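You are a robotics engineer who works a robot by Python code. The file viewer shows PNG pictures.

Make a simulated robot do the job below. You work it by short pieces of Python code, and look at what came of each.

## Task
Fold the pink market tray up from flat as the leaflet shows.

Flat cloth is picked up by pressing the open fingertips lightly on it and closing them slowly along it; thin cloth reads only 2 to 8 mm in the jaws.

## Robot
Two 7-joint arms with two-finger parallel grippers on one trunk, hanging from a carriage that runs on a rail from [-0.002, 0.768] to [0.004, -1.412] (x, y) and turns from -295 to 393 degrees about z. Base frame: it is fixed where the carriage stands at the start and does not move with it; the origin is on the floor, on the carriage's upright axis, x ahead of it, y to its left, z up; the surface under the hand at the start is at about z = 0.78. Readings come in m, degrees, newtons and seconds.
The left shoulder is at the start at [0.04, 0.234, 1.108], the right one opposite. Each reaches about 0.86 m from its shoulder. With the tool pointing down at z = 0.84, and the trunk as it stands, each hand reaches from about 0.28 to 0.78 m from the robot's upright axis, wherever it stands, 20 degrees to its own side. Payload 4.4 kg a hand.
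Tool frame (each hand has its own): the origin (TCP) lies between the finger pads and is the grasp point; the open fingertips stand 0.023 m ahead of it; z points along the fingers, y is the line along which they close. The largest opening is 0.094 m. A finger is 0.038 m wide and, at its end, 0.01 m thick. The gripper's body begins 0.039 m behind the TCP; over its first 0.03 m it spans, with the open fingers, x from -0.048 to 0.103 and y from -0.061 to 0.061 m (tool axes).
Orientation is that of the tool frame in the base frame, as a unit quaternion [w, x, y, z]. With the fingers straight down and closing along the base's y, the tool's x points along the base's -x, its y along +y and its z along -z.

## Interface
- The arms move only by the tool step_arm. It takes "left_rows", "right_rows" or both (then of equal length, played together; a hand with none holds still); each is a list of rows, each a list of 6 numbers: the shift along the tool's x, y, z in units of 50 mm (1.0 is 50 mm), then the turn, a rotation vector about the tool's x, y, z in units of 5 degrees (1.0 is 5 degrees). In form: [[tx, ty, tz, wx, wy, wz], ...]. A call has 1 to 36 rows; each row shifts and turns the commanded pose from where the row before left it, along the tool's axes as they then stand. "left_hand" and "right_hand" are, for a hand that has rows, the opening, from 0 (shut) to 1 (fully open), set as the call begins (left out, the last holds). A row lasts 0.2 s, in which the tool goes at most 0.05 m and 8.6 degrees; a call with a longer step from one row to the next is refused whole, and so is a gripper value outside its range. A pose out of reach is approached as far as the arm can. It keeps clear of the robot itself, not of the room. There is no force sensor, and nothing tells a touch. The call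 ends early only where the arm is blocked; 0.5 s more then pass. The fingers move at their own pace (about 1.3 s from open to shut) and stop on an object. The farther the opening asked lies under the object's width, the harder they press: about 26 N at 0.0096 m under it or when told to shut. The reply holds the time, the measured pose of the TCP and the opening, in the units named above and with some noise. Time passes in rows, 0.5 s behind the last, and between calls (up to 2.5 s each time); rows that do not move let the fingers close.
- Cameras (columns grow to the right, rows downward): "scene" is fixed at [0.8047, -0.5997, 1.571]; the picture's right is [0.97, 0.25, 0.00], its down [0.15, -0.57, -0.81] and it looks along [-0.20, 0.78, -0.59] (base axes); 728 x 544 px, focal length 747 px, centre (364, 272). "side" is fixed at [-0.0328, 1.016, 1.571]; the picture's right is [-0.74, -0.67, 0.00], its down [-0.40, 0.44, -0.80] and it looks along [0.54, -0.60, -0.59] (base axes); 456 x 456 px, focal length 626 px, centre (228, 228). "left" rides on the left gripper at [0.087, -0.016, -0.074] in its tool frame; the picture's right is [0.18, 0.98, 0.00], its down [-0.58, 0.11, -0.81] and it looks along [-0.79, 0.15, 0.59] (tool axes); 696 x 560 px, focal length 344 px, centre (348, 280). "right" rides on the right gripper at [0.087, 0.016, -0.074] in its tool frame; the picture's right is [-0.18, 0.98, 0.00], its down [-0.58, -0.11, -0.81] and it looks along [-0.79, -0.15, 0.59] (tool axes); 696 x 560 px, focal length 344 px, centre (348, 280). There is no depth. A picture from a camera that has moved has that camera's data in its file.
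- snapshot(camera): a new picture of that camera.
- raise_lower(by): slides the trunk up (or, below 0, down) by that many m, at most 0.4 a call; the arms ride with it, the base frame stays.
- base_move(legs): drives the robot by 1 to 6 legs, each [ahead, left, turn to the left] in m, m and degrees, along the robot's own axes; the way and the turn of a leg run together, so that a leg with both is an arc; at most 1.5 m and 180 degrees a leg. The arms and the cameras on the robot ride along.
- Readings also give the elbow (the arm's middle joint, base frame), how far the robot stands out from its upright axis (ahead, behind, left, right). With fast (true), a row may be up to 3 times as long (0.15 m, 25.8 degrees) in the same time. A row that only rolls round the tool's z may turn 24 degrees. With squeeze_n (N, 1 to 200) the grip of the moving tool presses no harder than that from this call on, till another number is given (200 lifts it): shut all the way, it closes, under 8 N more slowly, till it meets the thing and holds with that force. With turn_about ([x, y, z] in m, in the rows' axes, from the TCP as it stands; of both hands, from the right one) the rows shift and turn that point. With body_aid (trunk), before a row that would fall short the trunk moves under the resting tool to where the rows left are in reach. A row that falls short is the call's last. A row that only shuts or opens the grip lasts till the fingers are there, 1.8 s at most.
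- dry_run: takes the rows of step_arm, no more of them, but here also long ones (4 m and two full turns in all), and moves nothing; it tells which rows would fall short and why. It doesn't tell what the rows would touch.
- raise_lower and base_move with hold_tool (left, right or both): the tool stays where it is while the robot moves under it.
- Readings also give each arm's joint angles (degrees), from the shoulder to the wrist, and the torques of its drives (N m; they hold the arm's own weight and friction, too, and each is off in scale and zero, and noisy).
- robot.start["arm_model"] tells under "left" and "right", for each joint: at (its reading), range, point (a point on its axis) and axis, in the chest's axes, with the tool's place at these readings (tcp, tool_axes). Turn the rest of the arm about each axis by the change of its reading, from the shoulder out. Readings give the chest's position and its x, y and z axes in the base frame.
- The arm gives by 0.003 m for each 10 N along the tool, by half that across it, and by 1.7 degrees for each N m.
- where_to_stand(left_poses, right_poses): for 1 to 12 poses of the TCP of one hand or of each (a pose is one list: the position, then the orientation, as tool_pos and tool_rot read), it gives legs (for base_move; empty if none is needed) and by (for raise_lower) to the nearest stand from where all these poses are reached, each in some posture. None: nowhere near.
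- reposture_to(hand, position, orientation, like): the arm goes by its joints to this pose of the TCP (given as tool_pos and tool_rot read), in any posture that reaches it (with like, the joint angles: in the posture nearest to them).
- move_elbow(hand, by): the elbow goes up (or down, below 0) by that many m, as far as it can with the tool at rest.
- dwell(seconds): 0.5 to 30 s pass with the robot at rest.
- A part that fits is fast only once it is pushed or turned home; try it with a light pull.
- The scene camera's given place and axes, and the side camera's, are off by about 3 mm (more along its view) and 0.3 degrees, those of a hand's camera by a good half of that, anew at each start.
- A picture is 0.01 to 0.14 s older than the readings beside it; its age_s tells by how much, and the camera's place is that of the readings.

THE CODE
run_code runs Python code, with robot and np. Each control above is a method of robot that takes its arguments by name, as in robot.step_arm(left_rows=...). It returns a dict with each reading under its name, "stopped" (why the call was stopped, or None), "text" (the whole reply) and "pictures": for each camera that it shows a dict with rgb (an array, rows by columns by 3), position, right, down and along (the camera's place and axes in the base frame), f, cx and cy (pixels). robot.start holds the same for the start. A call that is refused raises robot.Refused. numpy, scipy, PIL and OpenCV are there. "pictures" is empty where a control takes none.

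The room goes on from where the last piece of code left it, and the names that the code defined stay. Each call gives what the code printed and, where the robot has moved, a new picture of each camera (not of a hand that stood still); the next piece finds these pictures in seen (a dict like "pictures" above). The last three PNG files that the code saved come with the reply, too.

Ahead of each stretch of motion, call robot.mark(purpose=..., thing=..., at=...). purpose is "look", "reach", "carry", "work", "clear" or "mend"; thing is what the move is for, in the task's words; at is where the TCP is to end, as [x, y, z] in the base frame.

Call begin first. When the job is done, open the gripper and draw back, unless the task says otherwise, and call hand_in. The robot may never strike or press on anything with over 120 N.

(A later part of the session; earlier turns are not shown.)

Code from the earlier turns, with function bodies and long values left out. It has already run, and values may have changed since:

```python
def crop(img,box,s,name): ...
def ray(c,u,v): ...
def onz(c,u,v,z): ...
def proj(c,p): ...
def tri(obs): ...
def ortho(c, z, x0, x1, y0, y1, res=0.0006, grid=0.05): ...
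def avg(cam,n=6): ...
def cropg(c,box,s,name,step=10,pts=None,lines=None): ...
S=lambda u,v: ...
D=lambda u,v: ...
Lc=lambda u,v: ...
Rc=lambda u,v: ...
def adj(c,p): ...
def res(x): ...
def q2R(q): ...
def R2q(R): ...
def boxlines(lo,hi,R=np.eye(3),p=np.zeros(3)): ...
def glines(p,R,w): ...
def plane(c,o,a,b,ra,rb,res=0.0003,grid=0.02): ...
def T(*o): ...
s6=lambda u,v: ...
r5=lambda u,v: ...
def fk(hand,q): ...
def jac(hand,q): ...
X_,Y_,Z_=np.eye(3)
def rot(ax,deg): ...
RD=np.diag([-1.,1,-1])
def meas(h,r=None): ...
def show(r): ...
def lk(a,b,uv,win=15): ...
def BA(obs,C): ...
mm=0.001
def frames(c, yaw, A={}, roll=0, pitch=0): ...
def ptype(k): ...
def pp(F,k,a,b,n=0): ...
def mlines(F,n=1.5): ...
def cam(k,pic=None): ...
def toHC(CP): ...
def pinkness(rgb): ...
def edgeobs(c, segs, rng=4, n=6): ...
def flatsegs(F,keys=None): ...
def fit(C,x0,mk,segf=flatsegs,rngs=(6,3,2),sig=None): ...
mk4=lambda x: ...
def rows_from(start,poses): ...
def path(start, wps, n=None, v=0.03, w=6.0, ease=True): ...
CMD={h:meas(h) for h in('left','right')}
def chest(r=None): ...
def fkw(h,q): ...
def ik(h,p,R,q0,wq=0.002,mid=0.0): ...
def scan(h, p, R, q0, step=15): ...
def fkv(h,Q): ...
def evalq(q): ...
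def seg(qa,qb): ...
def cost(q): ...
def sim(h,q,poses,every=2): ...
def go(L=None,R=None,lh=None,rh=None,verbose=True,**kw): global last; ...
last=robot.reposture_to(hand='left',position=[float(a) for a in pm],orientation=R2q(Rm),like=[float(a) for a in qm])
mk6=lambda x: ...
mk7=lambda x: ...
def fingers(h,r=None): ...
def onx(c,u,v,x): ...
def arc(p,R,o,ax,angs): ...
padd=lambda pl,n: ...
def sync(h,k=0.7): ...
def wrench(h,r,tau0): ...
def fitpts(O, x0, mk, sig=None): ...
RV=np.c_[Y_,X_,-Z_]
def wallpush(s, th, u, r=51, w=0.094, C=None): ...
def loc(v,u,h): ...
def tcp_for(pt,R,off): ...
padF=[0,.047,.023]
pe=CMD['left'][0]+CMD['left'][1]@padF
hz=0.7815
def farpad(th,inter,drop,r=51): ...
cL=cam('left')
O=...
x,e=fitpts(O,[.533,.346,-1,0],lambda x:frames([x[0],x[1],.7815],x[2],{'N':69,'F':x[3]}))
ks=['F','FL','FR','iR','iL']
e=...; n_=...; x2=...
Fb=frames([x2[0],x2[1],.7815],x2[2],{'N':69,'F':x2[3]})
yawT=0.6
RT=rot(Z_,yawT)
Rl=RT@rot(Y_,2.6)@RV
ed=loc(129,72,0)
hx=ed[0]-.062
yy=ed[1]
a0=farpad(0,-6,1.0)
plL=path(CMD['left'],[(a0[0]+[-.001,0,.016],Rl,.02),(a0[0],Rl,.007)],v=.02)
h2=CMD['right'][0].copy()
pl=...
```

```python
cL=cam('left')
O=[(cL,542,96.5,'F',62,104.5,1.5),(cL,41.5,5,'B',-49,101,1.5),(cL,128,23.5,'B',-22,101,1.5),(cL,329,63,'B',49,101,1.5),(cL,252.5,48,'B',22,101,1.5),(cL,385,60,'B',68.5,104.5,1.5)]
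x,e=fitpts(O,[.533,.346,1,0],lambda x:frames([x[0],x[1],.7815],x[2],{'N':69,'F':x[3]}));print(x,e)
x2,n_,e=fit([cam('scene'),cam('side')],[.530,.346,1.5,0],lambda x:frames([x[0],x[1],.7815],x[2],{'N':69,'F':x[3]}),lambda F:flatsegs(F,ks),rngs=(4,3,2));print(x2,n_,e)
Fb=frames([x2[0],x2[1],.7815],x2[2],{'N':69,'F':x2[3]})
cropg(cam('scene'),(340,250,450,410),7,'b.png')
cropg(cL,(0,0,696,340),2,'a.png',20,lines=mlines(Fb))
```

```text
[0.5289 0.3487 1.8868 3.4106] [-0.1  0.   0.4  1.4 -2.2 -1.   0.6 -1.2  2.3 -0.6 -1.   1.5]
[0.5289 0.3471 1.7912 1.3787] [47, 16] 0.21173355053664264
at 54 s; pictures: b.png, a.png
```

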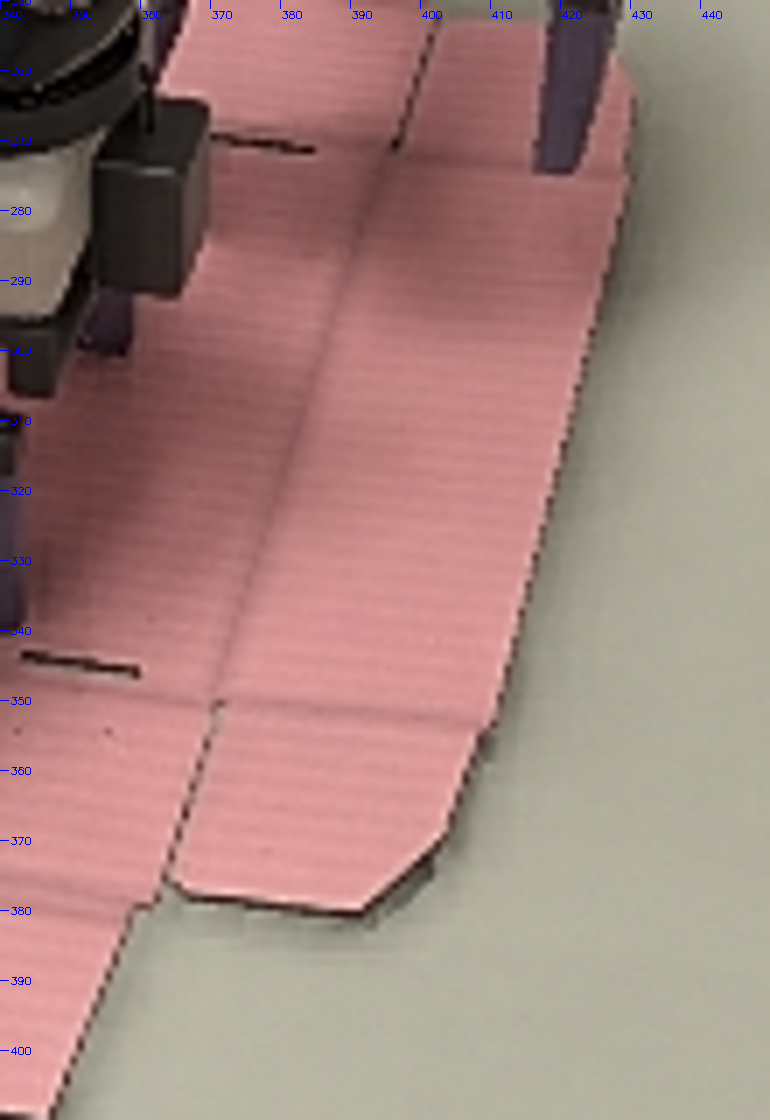

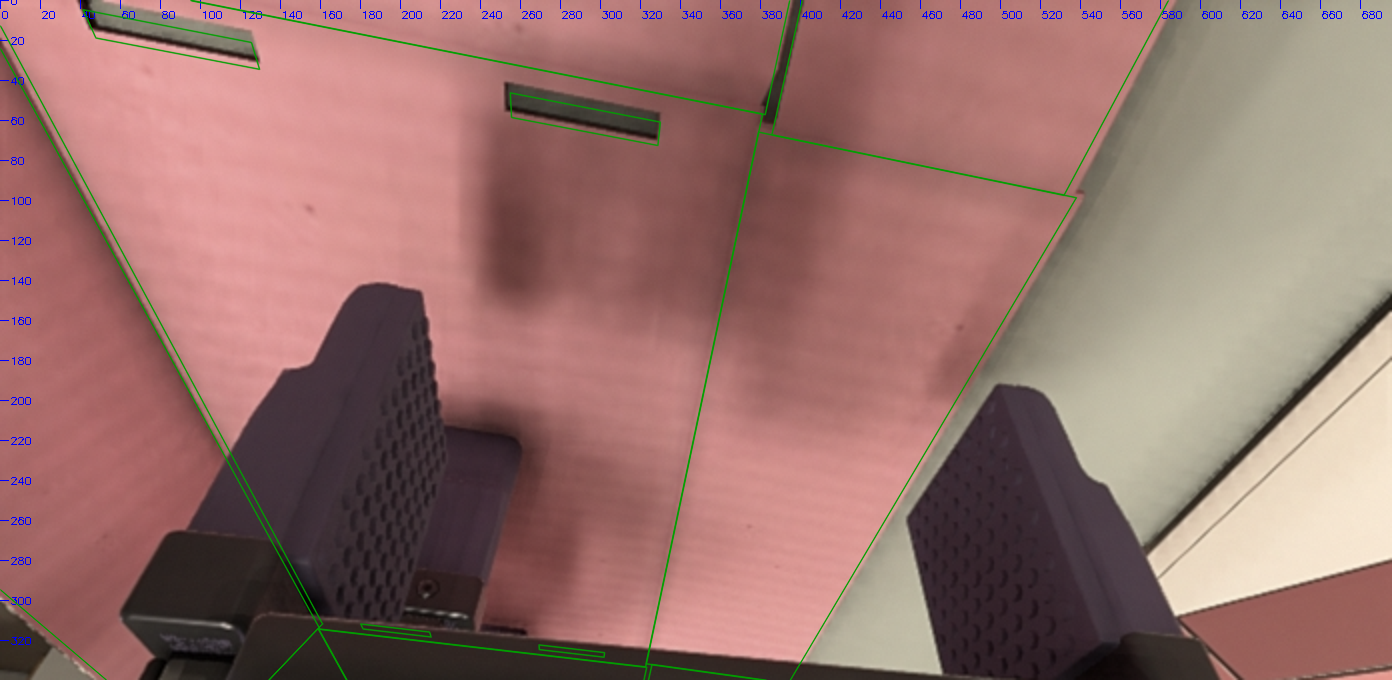

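```python
C=np.array([.5289,.3477,.7815]);yawT=1.8;RT=rot(Z_,yawT)
print('edge by cam',onz(cL,542,96.5,.785),onz(cL,406,329,.785),'model',loc(129,104.5,0),loc(129,72,0))
def Rb(b): return RT@rot(Y_,b)@RV
def padat(o,h,u,b): return (tcp_for(loc(67+o,u,h),Rb(b),padF),Rb(b))
def ontable(o,b,u=72,pen=1.2): return padat(o,-1.7+10*np.sin(np.radians(b))-pen,u,b)
def onarc(th,r,b,u): t=np.radians(th);return padat(r*np.cos(t)+1.5*np.sin(t),r*np.sin(t)-1.5*np.cos(t),u,b)
a0=ontable(62+6,2.6)
scoop=[ontable(64,2.6),ontable(60,2.6),ontable(57.5,2.8),ontable(56.5,5),ontable(56,8),ontable(55.7,11),ontable(55.5,14),ontable(55.3,17),ontable(55.2,20,pen=.8),
  onarc(6,55,21,72),onarc(10,55,21,72),onarc(16,55,21,72),onarc(24,55,21,72),onarc(33,55,21,72),onarc(42,54,21,72),onarc(50,53,20,73)]
q=sim('left',np.array(last['left_joint angles']),[a0]+scoop,3)
plL=path(CMD['left'],[(a0[0]+[-.001,0,.018],a0[1],.02),(a0[0],a0[1],.007)],v=.02)
print(robot.dry_run(left_rows=rows_from(CMD['left'],plL+scoop))['text'])
```

```text
edge by cam [0.6552 0.4568 0.785 ] [0.6636 0.2715 0.785 ] model [0.6546 0.4562 0.7815] [0.6556 0.4237 0.7815]
0 [ 68.  16. -74.  67.  69. -92. -39.] 0.0 [0.39 0.65 0.98]
3 [ 68.  17. -75.  70.  70. -92. -37.] 0.0 [0.38 0.66 0.98]
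6 [ 69.  14. -74.  62.  76. -97. -42.] 0.0 [0.39 0.64 0.98]
9 [  71.    9.  -74.   51.   81. -103.  -47.] 0.0 [0.4  0.61 1.  ]
12 [  73.   10.  -74.   51.   83. -104.  -47.] 0.0 [0.4  0.61 1.  ]
15 [  74.   12.  -74.   58.   85. -106.  -42.] 0.0 [0.4  0.63 1.01]
16 [  73.   14.  -75.   62.   86. -105.  -40.] 0.0 [0.4  0.64 1.01]
every row is in reach
at 54 s; pictures: scene, side
```

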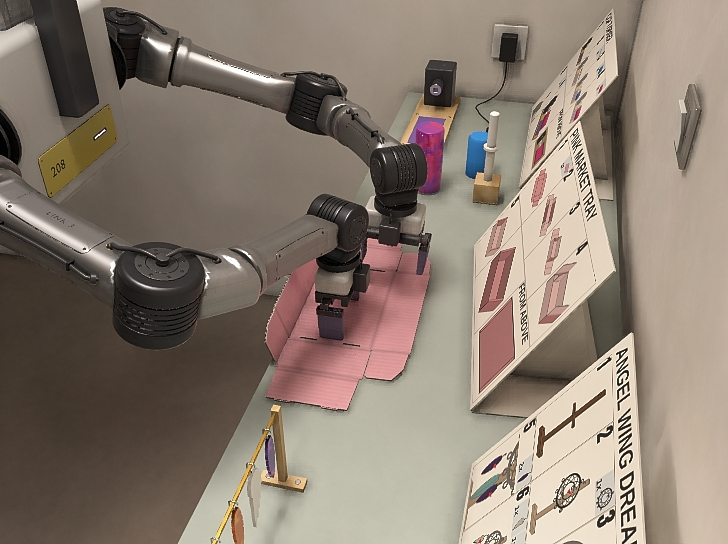

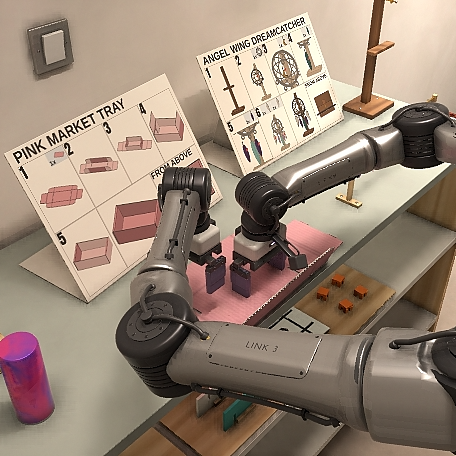

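```python
robot.mark(purpose='mend',thing='edge of the far long wall, which slipped off the pad',at=[float(a) for a in scoop[8][0]])
go(L=plL+scoop[:9])
```

```text
t 57.3 stopped None
left [0.6168 0.4193 0.821 ] err mm [ 4.3 -3.1  0.9] rot err [-0.2 -0.8 -0.1] w 0.094 q [71.1, 8.9, -72.7, 50.3, 79.7, -103.0, -47.9] elbow [0.3975, 0.6073, 0.9932]
    tau [19.09, -0.28, 7.11, 4.66, 1.01, -1.49, -0.04]
right [0.5301 0.3081 0.8055] err mm [0.6 2.1 9.5] rot err [0.  0.  0.9] w 0.0937 q [77.0, 19.0, -94.0, 88.3, -102.1, 81.5, -110.6] elbow [0.3936, 0.017, 1.0221]
    tau [13.2, 2.71, 2.53, -0.41, -1.12, -0.5, 0.39]
TEXT ["left joints allow a turn about the tool's z of: [120.0, -220.0]"]
at 57 s; pictures: scene, left, side
```

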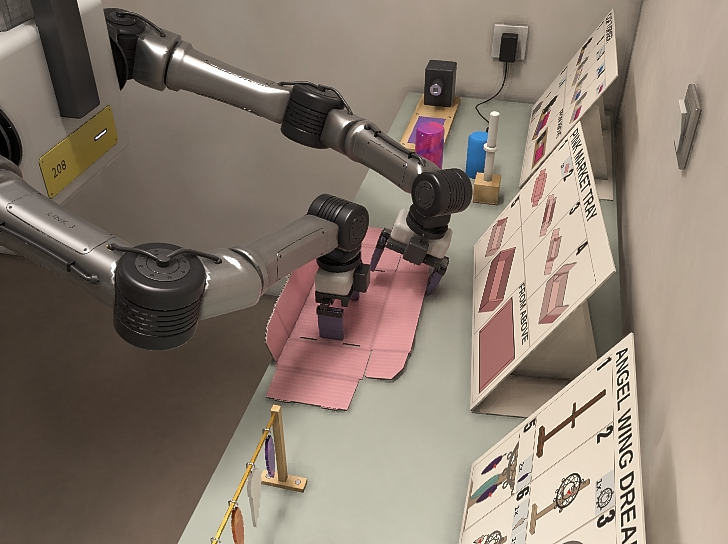

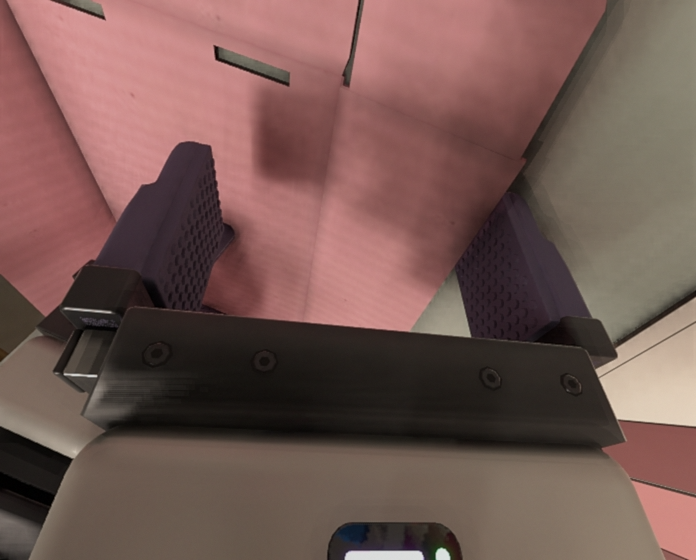

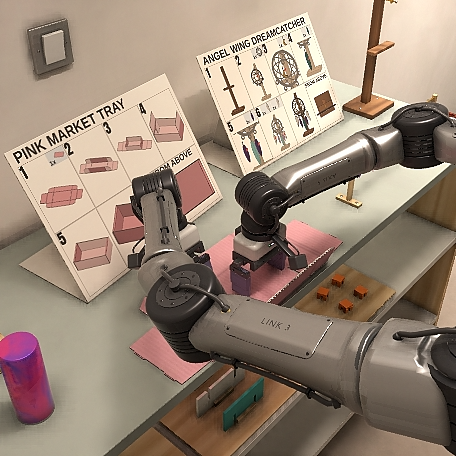

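```python
robot.mark(purpose='work',thing='fold the far long wall up',at=[float(a) for a in onarc(141,51,3,100)[0]])
go(L=scoop[9:])
```

```text
t 59.0 stopped None
left [0.5949 0.4224 0.858 ] err mm [ 2.4 -0.3 -0.8] rot err [-0.2 -0.4  0.2] w 0.094 q [73.6, 13.6, -74.6, 61.4, 85.5, -104.9, -40.1] elbow [0.4018, 0.6361, 1.0063]
    tau [19.85, -0.84, 8.85, 4.35, 1.01, -1.0, -0.13]
right [0.5299 0.3083 0.8055] err mm [0.4 2.3 9.5] rot err [0. 0. 1.] w 0.0939 q [77.1, 19.0, -94.0, 88.2, -102.0, 81.5, -110.8] elbow [0.3936, 0.017, 1.0221]
    tau [12.05, 2.61, 2.05, -0.27, -1.16, -0.51, 0.45]
TEXT ["left joints allow a turn about the tool's z of: [130.0, -110.0]"]
at 59 s; pictures: scene, left, side
```

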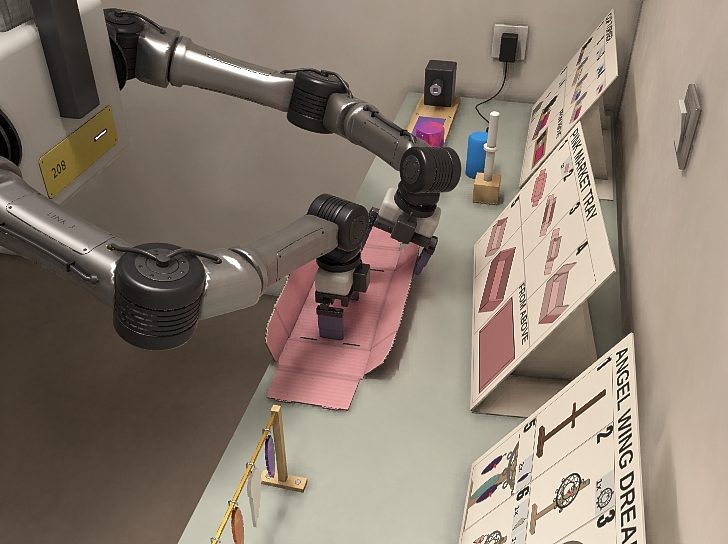

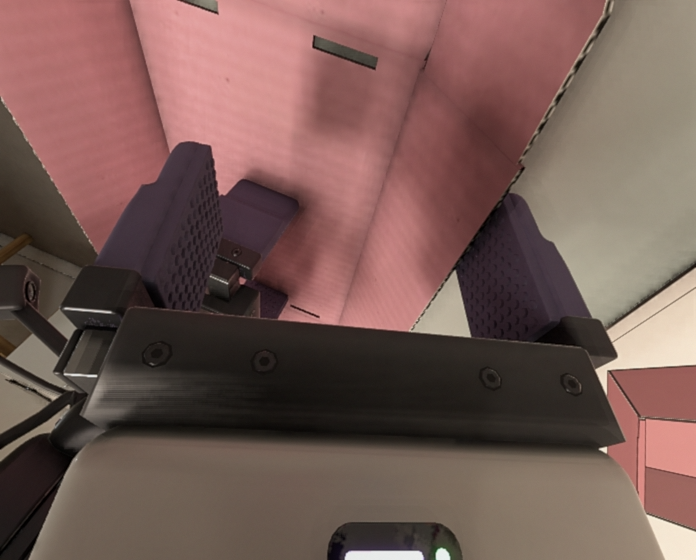

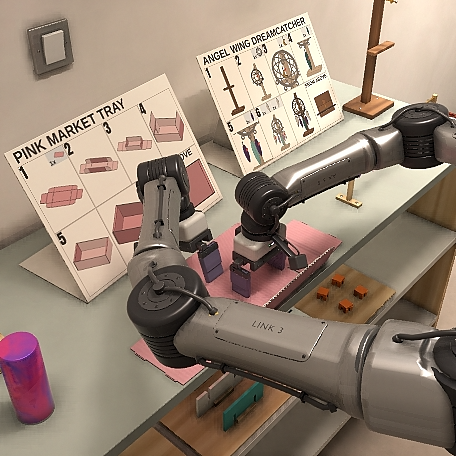

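```python
pl=[onarc(*a) for a in[(58,52,19,76),(68,51,17,81),(80,50,14,88),(92,50,11,94),(104,50,8,98),(115,50,6,100),(124,50,5,100),(131,50,5,100),(135,50,5,100),(136,50,5,100),(136,50,5,100),(133,50,5,100),(124,50,5,100),(110,51,5,101),(96,53,4,103),(82,57,3,106),(72,64,2,110),(66,76,1,116)]]
h3=CMD['right'][0].copy();h3[2]=0.7995
go(L=pl,R=[CMD['right']]*12+path(CMD['right'],[(h3,RD)],n=4))
RVt=RT@RV
def ftip(v,u,h,R): return (loc(v,u,h)-R@np.array([0,0,.023]),R)
s0=ftip(110,166,18,RVt)
if last['stopped'] is None:
    robot.mark(purpose='reach',thing='far left ear',at=[float(a) for a in s0[0]])
    go(L=path(CMD['left'],[ftip(80,140,76,RVt)+(.012,),ftip(108,164,62,RVt)+(.012,),s0+(.016,)]),lh=0)
```

```text
t 63.2 stopped None
left [0.5782 0.4648 0.8731] err mm [ 0.3 -0.5 -1. ] rot err [0.2 0.1 0.1] w 0.094 q [72.6, 26.5, -74.6, 85.5, 74.8, -96.4, -31.7] elbow [0.3759, 0.7181, 1.0083]
    tau [20.51, 1.89, 11.0, 3.43, -0.02, 0.09, -0.09]
right [0.53   0.3084 0.8056] err mm [0.5 2.4 6.1] rot err [0.  0.  0.8] w 0.0937 q [77.0, 19.0, -94.0, 88.0, -102.1, 81.4, -110.8] elbow [0.3936, 0.017, 1.0221]
    tau [15.25, 1.58, 4.21, 1.0, -0.22, -0.06, 0.39]
TEXT ["left joints allow a turn about the tool's z of: [140.0, -210.0]", "right joints allow a turn about the tool's z of: [300.0, -60.0]"]
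t 65.9 stopped None
left [0.6352 0.5153 0.8215] err mm [ 1.6 -1.8 -1. ] rot err [-0.2  0.2  0.1] w 0.0104 q [71.1, 25.8, -76.3, 70.0, 72.6, -89.0, -45.6] elbow [0.3772, 0.713, 0.9977]
    tau [20.98, 1.28, 10.01, 2.39, -0.32, 0.5, -0.09]
right [0.5326 0.308  0.8058] err mm [3.1 2.  6.3] rot err [ 0.1 -0.1  0.3] w 0.0938 q [77.1, 19.0, -93.9, 87.9, -102.1, 81.5, -110.4] elbow [0.3936, 0.017, 1.0221]
    tau [13.66, 1.07, 4.05, 3.11, 0.24, 0.22, 0.03]
TEXT ["left joints allow a turn about the tool's z of: [120.0, -240.0]"]
at 66 s; pictures: scene, left, side
```

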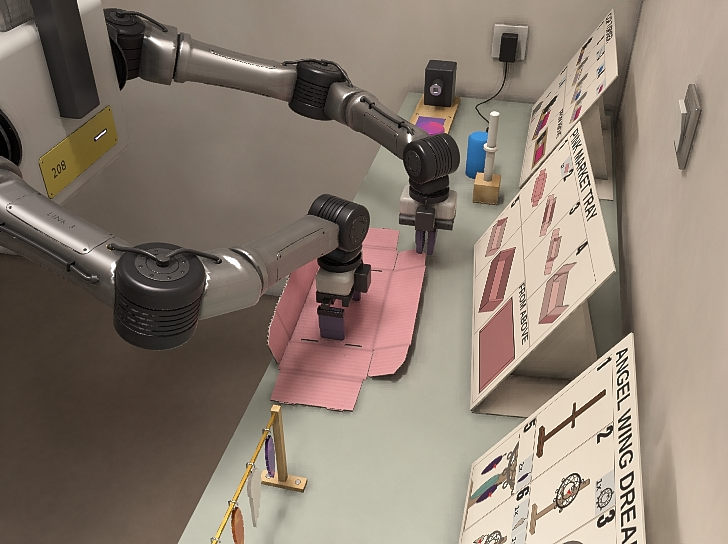

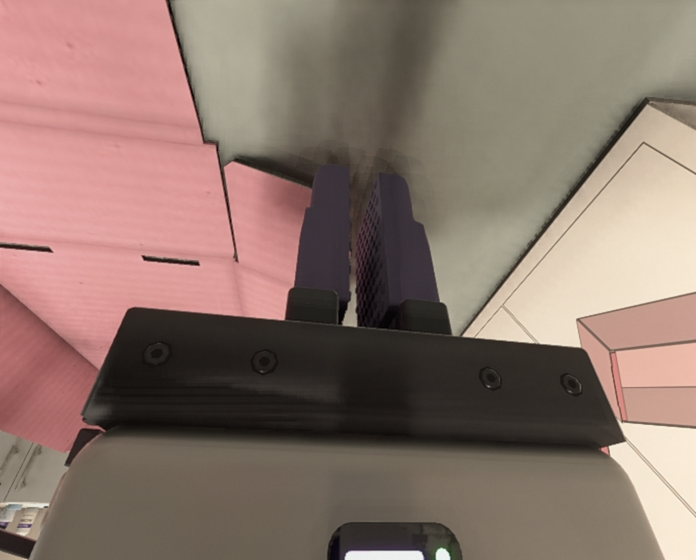

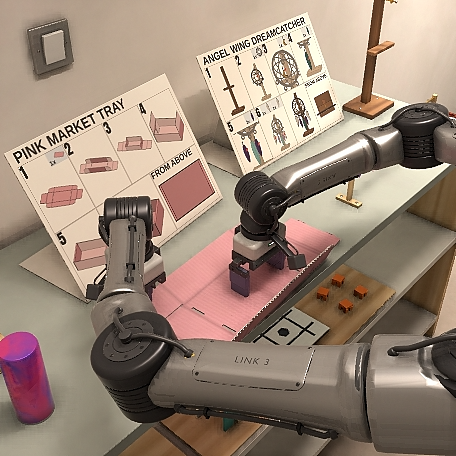

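```python
r=robot.snapshot(camera='left');print(r['text'][:600])
cL=cam('left',r['pictures']['left'])
x2,n_,e=fit([cam('scene'),cam('side')],[.535,.346,1.5],lambda x:frames([x[0],x[1],.7815],x[2],{'N':69,'F':30}),lambda F:flatsegs(F,['iR','iL']),rngs=(5,3,2));print(x2,n_,e)
O=[(cL,51,250,'B',-22,101,1.5),(cL,143,258,'B',22,101,1.5),(cL,199,263,'B',49,101,1.5),(cL,216,143,'L',64,67.5,1.5),(cL,236,159,'FL',62.5,6,1.5),(cL,312,185,'FL',62.5,40,1.5)]
x,e=fitpts(O[:5],[.533,.346,1,30],lambda x:frames([x[0],x[1],.7815],x[2],{'N':69,'F':x[3]}));print(x,e)
Fb=frames([x2[0],x2[1],.7815],x2[2],{'N':69,'F':33})
cropg(cL,(150,100,480,340),4,'a.png',20,lines=mlines(Fb))
cropg(cam('scene'),(250,200,470,420),5,'b.png',lines=mlines(Fb))
```

```text
taken
[0.5276 0.345  4.2008] [21, 11] 0.28909995581827164
[ 0.5265  0.3467  3.3877 -7.2875] [-0.1 -2.5  2.  -1.3  0.9 -1.   0.1  3.2 -2.2 -1.2]
at 66 s; pictures: a.png, b.png
```

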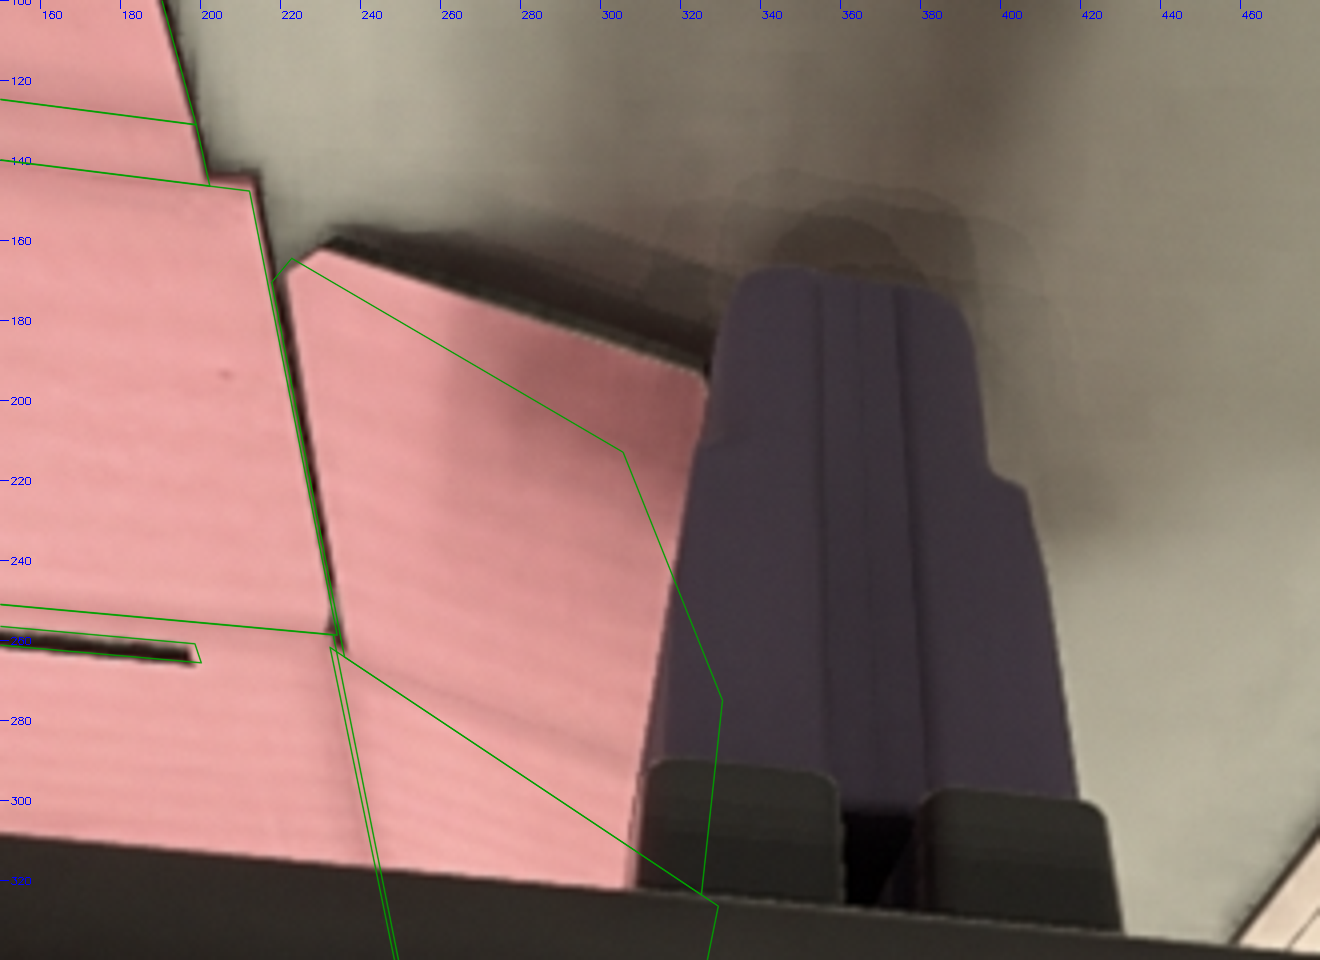

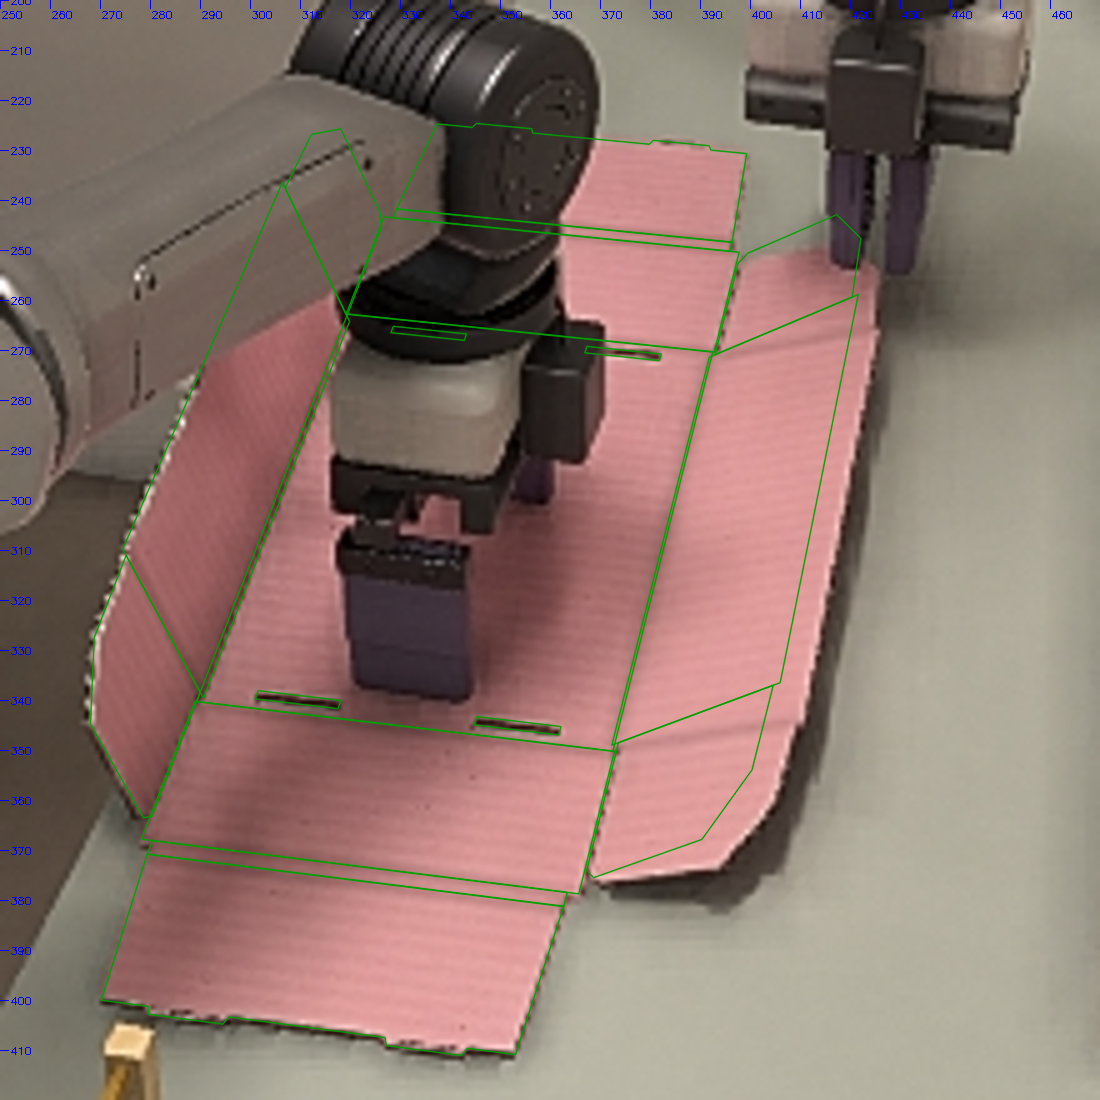

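```python
C=np.array([.5274,.3455,.7815]);yawT=4.0;RT=rot(Z_,yawT);RVt=RT@RV
sync('left',.4)
t1=ftip(120,166,50,RVt)
robot.mark(purpose='mend',thing='far long wall, pressed down by a finger',at=[float(a) for a in t1[0]])
go(L=path(CMD['left'],[t1],v=.008),squeeze_n=200,lh=0)
```

```text
t 68.0 stopped None
left [0.6364 0.5189 0.8522] err mm [ 0.9 -0.6 -2.3] rot err [ 0.  -0.2 -0.1] w 0.0 q [73.1, 26.7, -74.9, 71.7, 73.5, -91.9, -43.2] elbow [0.3743, 0.7191, 1.012]
    tau [21.99, 1.44, 10.61, 3.13, 0.08, 0.07, -0.08]
right [0.5325 0.308  0.8058] err mm [3.  2.  6.3] rot err [ 0.1 -0.1  0.3] w 0.0938 q [77.1, 19.0, -93.9, 87.9, -102.1, 81.5, -110.4] elbow [0.3936, 0.017, 1.0221]
    tau [14.22, 0.32, 4.18, 2.74, 0.25, 0.14, 0.17]
TEXT ["left joints allow a turn about the tool's z of: [130.0, -230.0]"]
at 68 s; pictures: scene, left, side
```

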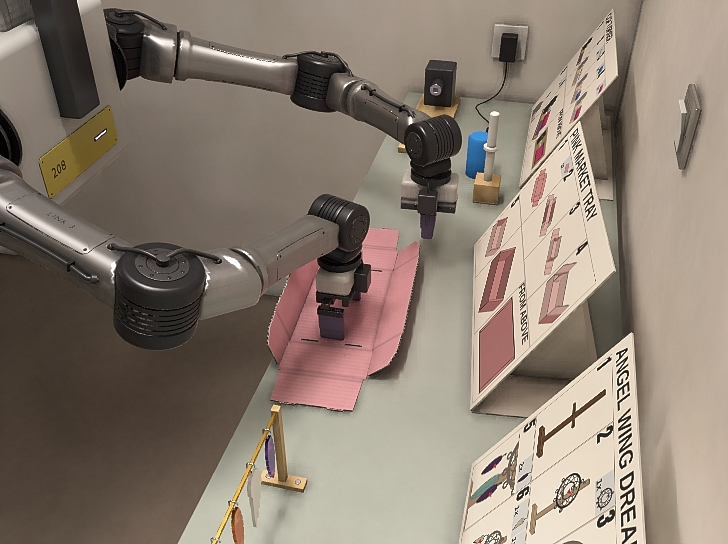

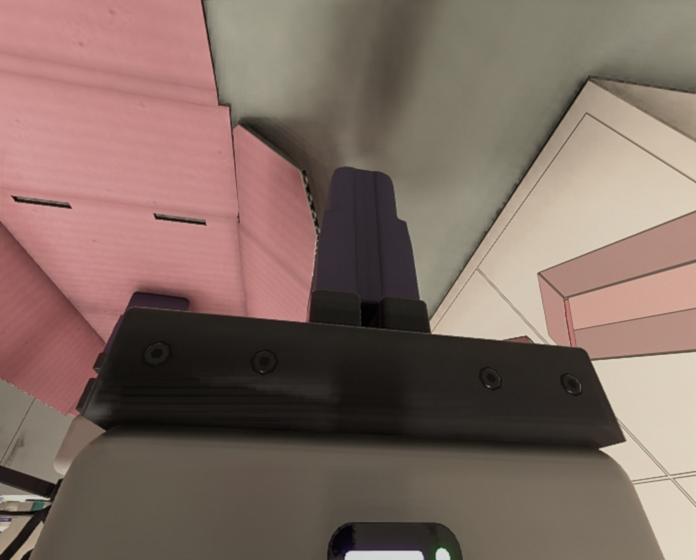

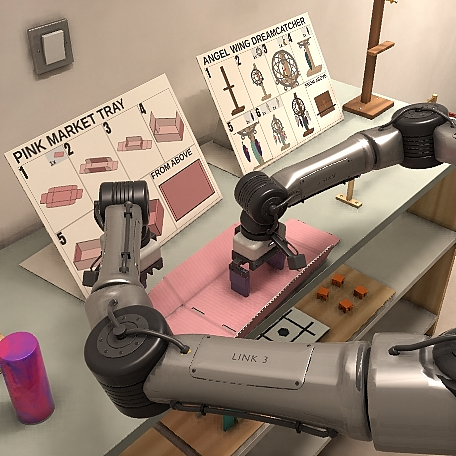

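```python
cL=cam('left')
O=[(cL,12.5,199,'B',-49,101,1.5),(cL,70.5,206,'B',-22,101,1.5),(cL,155,216.5,'B',22,101,1.5),(cL,206,222,'B',49,101,1.5),(cL,229.5,107,'L',64,67.5,1.5),(cL,301,172,'FL',62.5,44.5,1.5),(cL,316,232,'FL',38,58,1.5)]
x,e=fitpts(O,[.527,.346,4,45],lambda x:frames([x[0],x[1],.7815],x[2],{'N':69,'F':x[3]}));print(x,e)
Fb=frames([.5276,.345,.7815],4.2,{'N':69,'F':x[3]})
cropg(cL,(0,60,420,340),3,'a.png',20,lines=mlines(frames([x[0],x[1],.7815],x[2],{'N':69,'F':x[3]})))
cropg(cam('scene'),(250,200,470,420),5,'b.png',lines=mlines(Fb))
```

```text
[ 0.5245  0.3434  3.3813 38.9191] [ 2.5 -2.4 -0.  -2.1  0.9 -1.3 -0.4 -0.2 -1.9  2.8 -1.5 -0.5  1.2  0.1]
at 68 s; pictures: a.png, b.png
```

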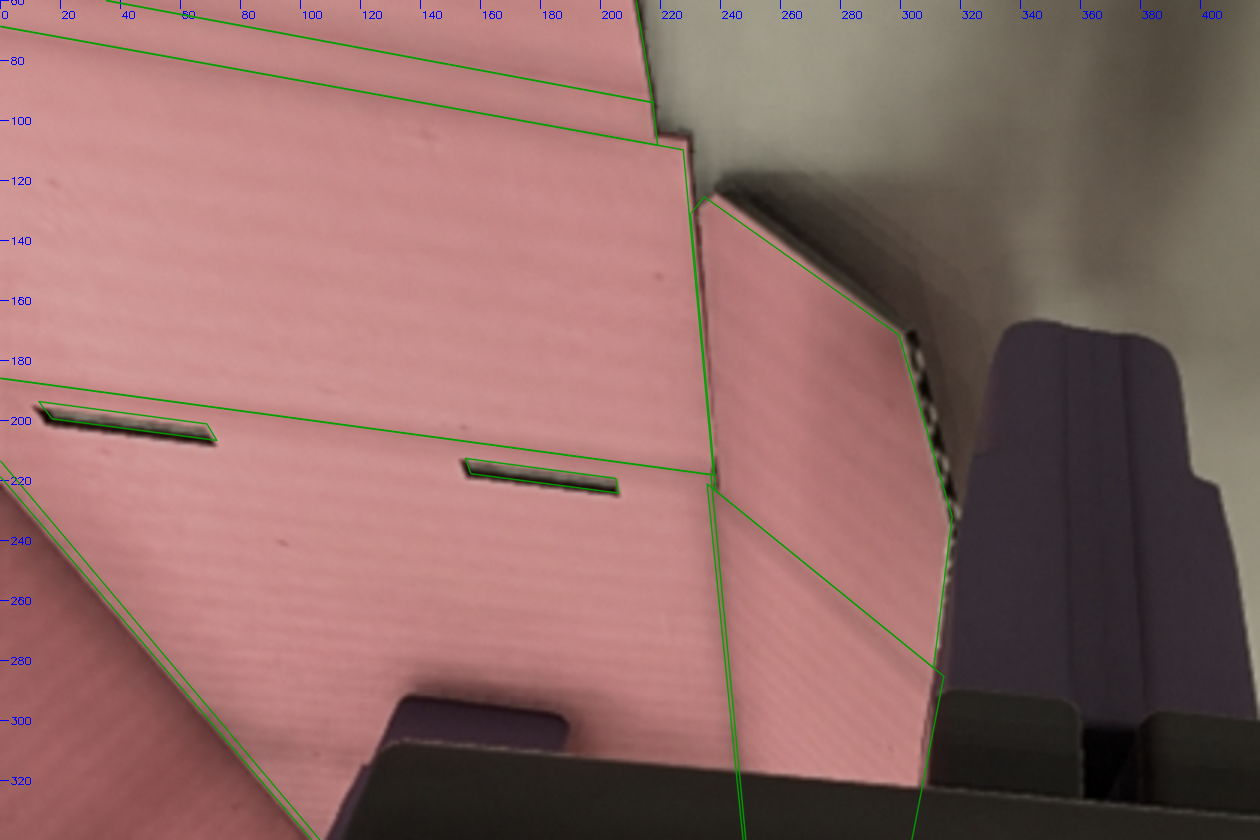

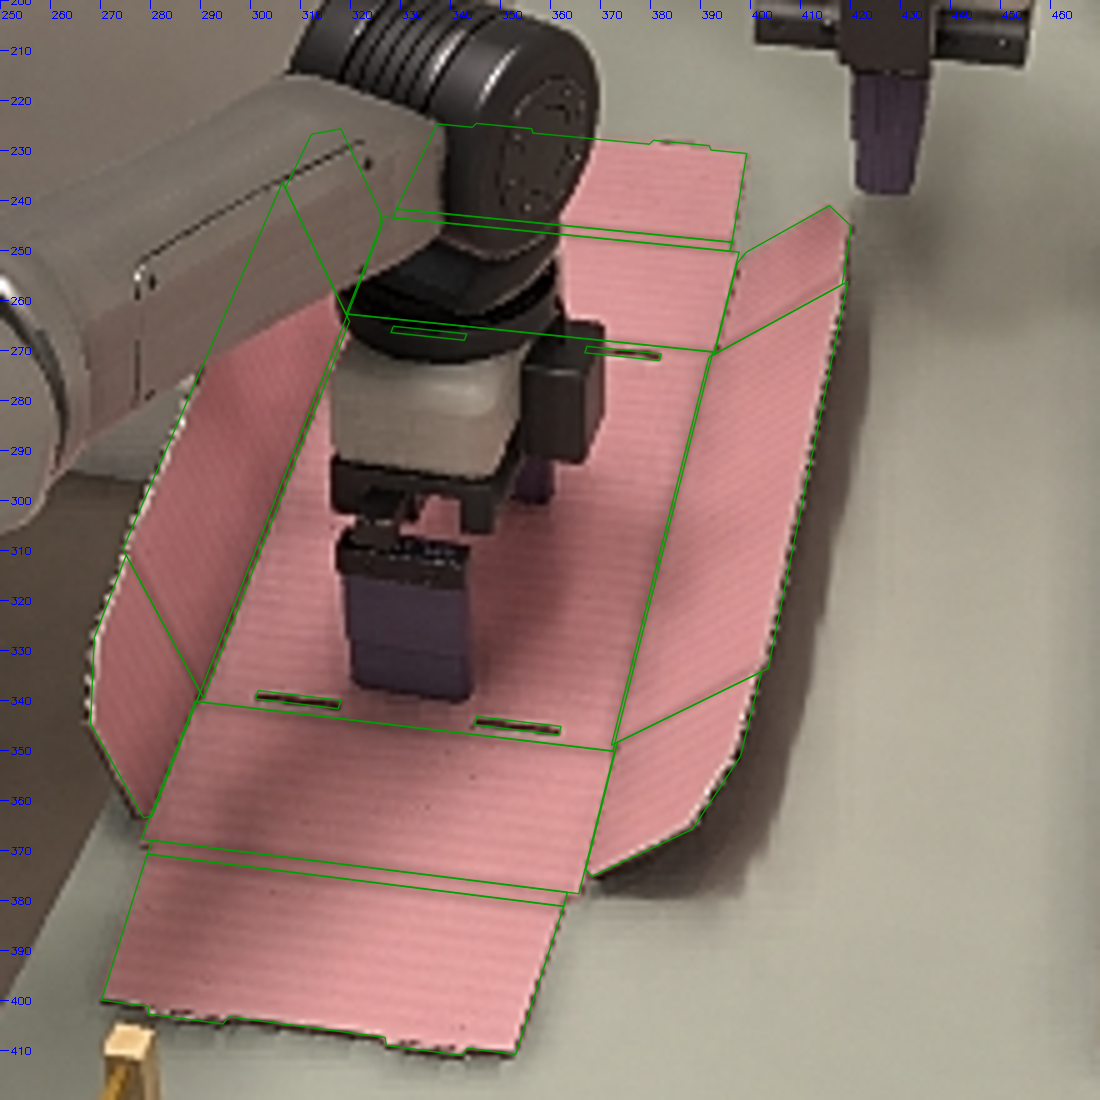

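```python
C=np.array([.5268,.3448,.7815]);yawT=4.0;RT=rot(Z_,yawT);RVt=RT@RV
sync('left',.5)
padF=[0,-.010,.023]
app=path(CMD['left'],[ftip(138,140,44,Rb(8))+(.016,),onarc(22,66,18,104)+(.016,)],ease=False)
pl=[onarc(*a) for a in[(29,58,19,101),(38,55,19,100),(50,53,18,100),(63,51,16,100),(77,50,13,100),(91,50,10,100),(104,49,8,100),(116,49,6,100),(127,49,5,100),(135,49,5,100),(140,49,5,100),(141,49,5,100)]]
robot.mark(purpose='mend',thing='over-fold the far long wall again',at=[float(a) for a in pl[-1][0]])
go(L=app+pl)
```

```text
t 71.7 stopped None
left [0.5647 0.4482 0.8413] err mm [3.1 0.7 5.8] rot err [ 0.1 -0.5  0.2] w 0.0 q [69.2, 24.5, -74.9, 84.5, 74.6, -96.4, -28.3] elbow [0.3749, 0.7062, 0.9886]
    tau [11.61, -0.31, 5.8, 5.07, 1.46, -0.34, -0.04]
right [0.5322 0.3079 0.8057] err mm [2.7 1.9 6.2] rot err [ 0.1 -0.1  0.5] w 0.0938 q [76.9, 19.1, -94.1, 88.1, -102.4, 81.3, -110.3] elbow [0.3886, 0.0152, 1.0177]
    tau [16.61, 1.42, 5.04, 0.99, -0.61, -0.45, 0.19]
TEXT ["left joints allow a turn about the tool's z of: [140.0, -130.0]"]
at 72 s; pictures: scene, left, side
```

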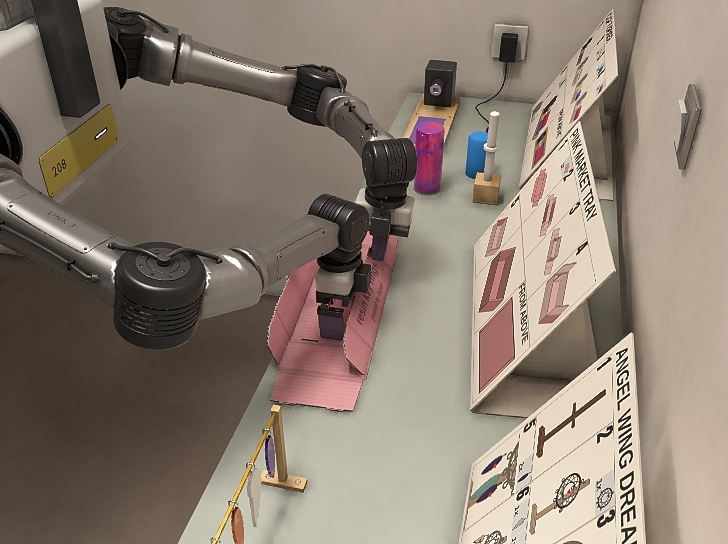

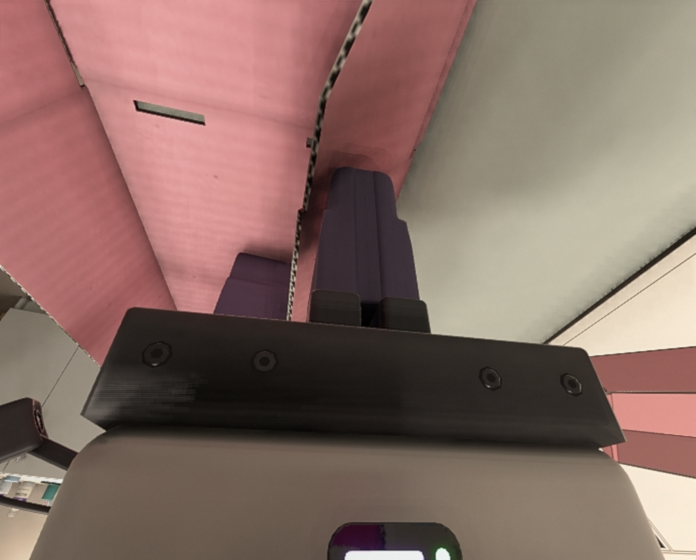

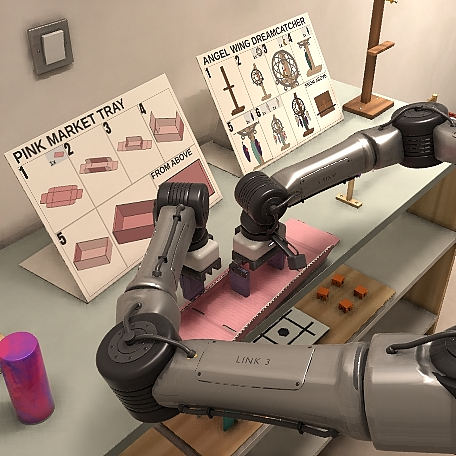

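```python
pl=[onarc(*a) for a in[(136,50,5,100),(124,50,5,100),(108,50,5,100),(90,51,4,100),(72,53,3,101),(56,56,2,104)]]
s0=ftip(116,166,18,RVt)
pl+=path(pl[-1],[ftip(119,135,32,RVt),s0],v=.016,ease=False)
robot.mark(purpose='reach',thing='far left ear',at=[float(a) for a in s0[0]])
go(L=pl)
```

```text
t 74.3 stopped None
left [0.631  0.5191 0.8224] err mm [ 0.1  0.6 -0.1] rot err [0.1 0.1 0.3] w 0.0 q [70.8, 26.7, -76.1, 71.5, 72.3, -89.3, -42.8] elbow [0.3725, 0.7181, 0.9991]
    tau [21.2, 1.94, 10.52, 3.49, 0.07, 0.12, -0.12]
right [0.5321 0.3079 0.8058] err mm [2.6 1.9 6.3] rot err [ 0.1 -0.1  0.5] w 0.0939 q [77.1, 19.0, -94.0, 87.9, -102.2, 81.5, -110.5] elbow [0.3897, 0.0191, 1.0215]
    tau [14.64, 0.35, 4.14, 2.36, 0.28, 0.06, 0.19]
TEXT ["left joints allow a turn about the tool's z of: [130.0, -240.0]"]
at 74 s; pictures: scene, left, side
```

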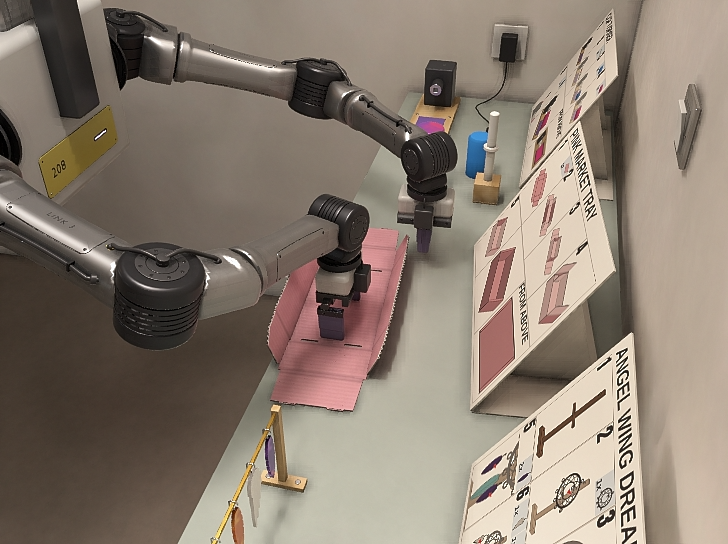

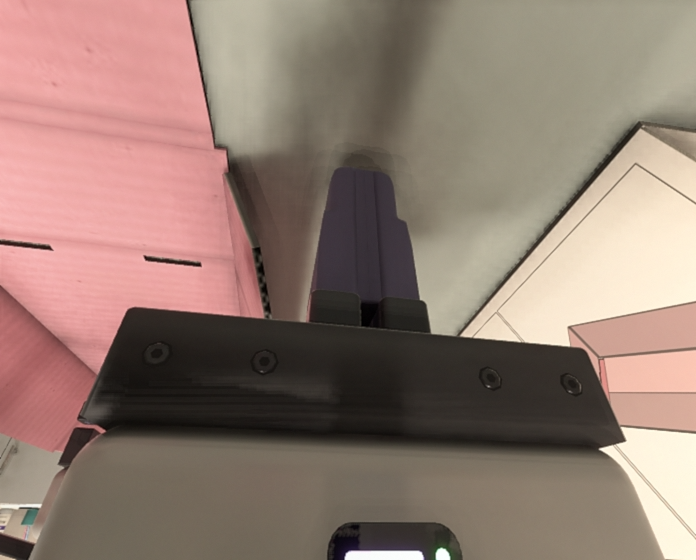

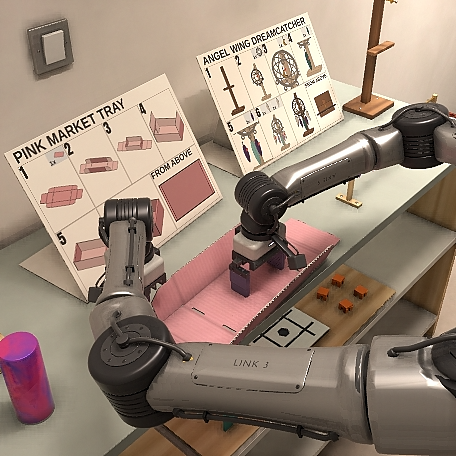

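```python
cL=cam('left')
O=[(cL,52,248,'B',-22,101,1.5),(cL,144,257.5,'B',22,101,1.5),(cL,201,264,'B',49,101,1.5),(cL,226,150,'L',64,67.5,1.5),(cL,256,248,'FL',62.5,44.5,0)]
x,e=fitpts(O,[.527,.346,4,65],lambda x:frames([x[0],x[1],.7815],x[2],{'N':69,'F':x[3]}));print(x,e)
x2,n_,e=fit([cam('scene'),cam('side')],[.527,.345,4],lambda x:frames([x[0],x[1],.7815],x[2],{'N':69,'F':65}),lambda F:flatsegs(F,['iR','iL']),rngs=(4,3,2));print(x2,n_,e)
Fb=frames([x2[0],x2[1],.7815],x2[2],{'N':69,'F':65})
cropg(cam('scene'),(250,200,470,420),5,'b.png',lines=mlines(Fb,0))
cropg(cam('side'),(130,200,360,350),5,'a.png',lines=mlines(Fb,0))
```

```text
[ 0.5237  0.3442  3.5037 66.3921] [-0.5 -2.1  2.3 -0.3 -0.  -0.3 -0.8  3.3 -0.4 -2.3]
[0.5272 0.3447 4.3511] [21, 11] 0.3638204057674644
at 74 s; pictures: b.png, a.png
```

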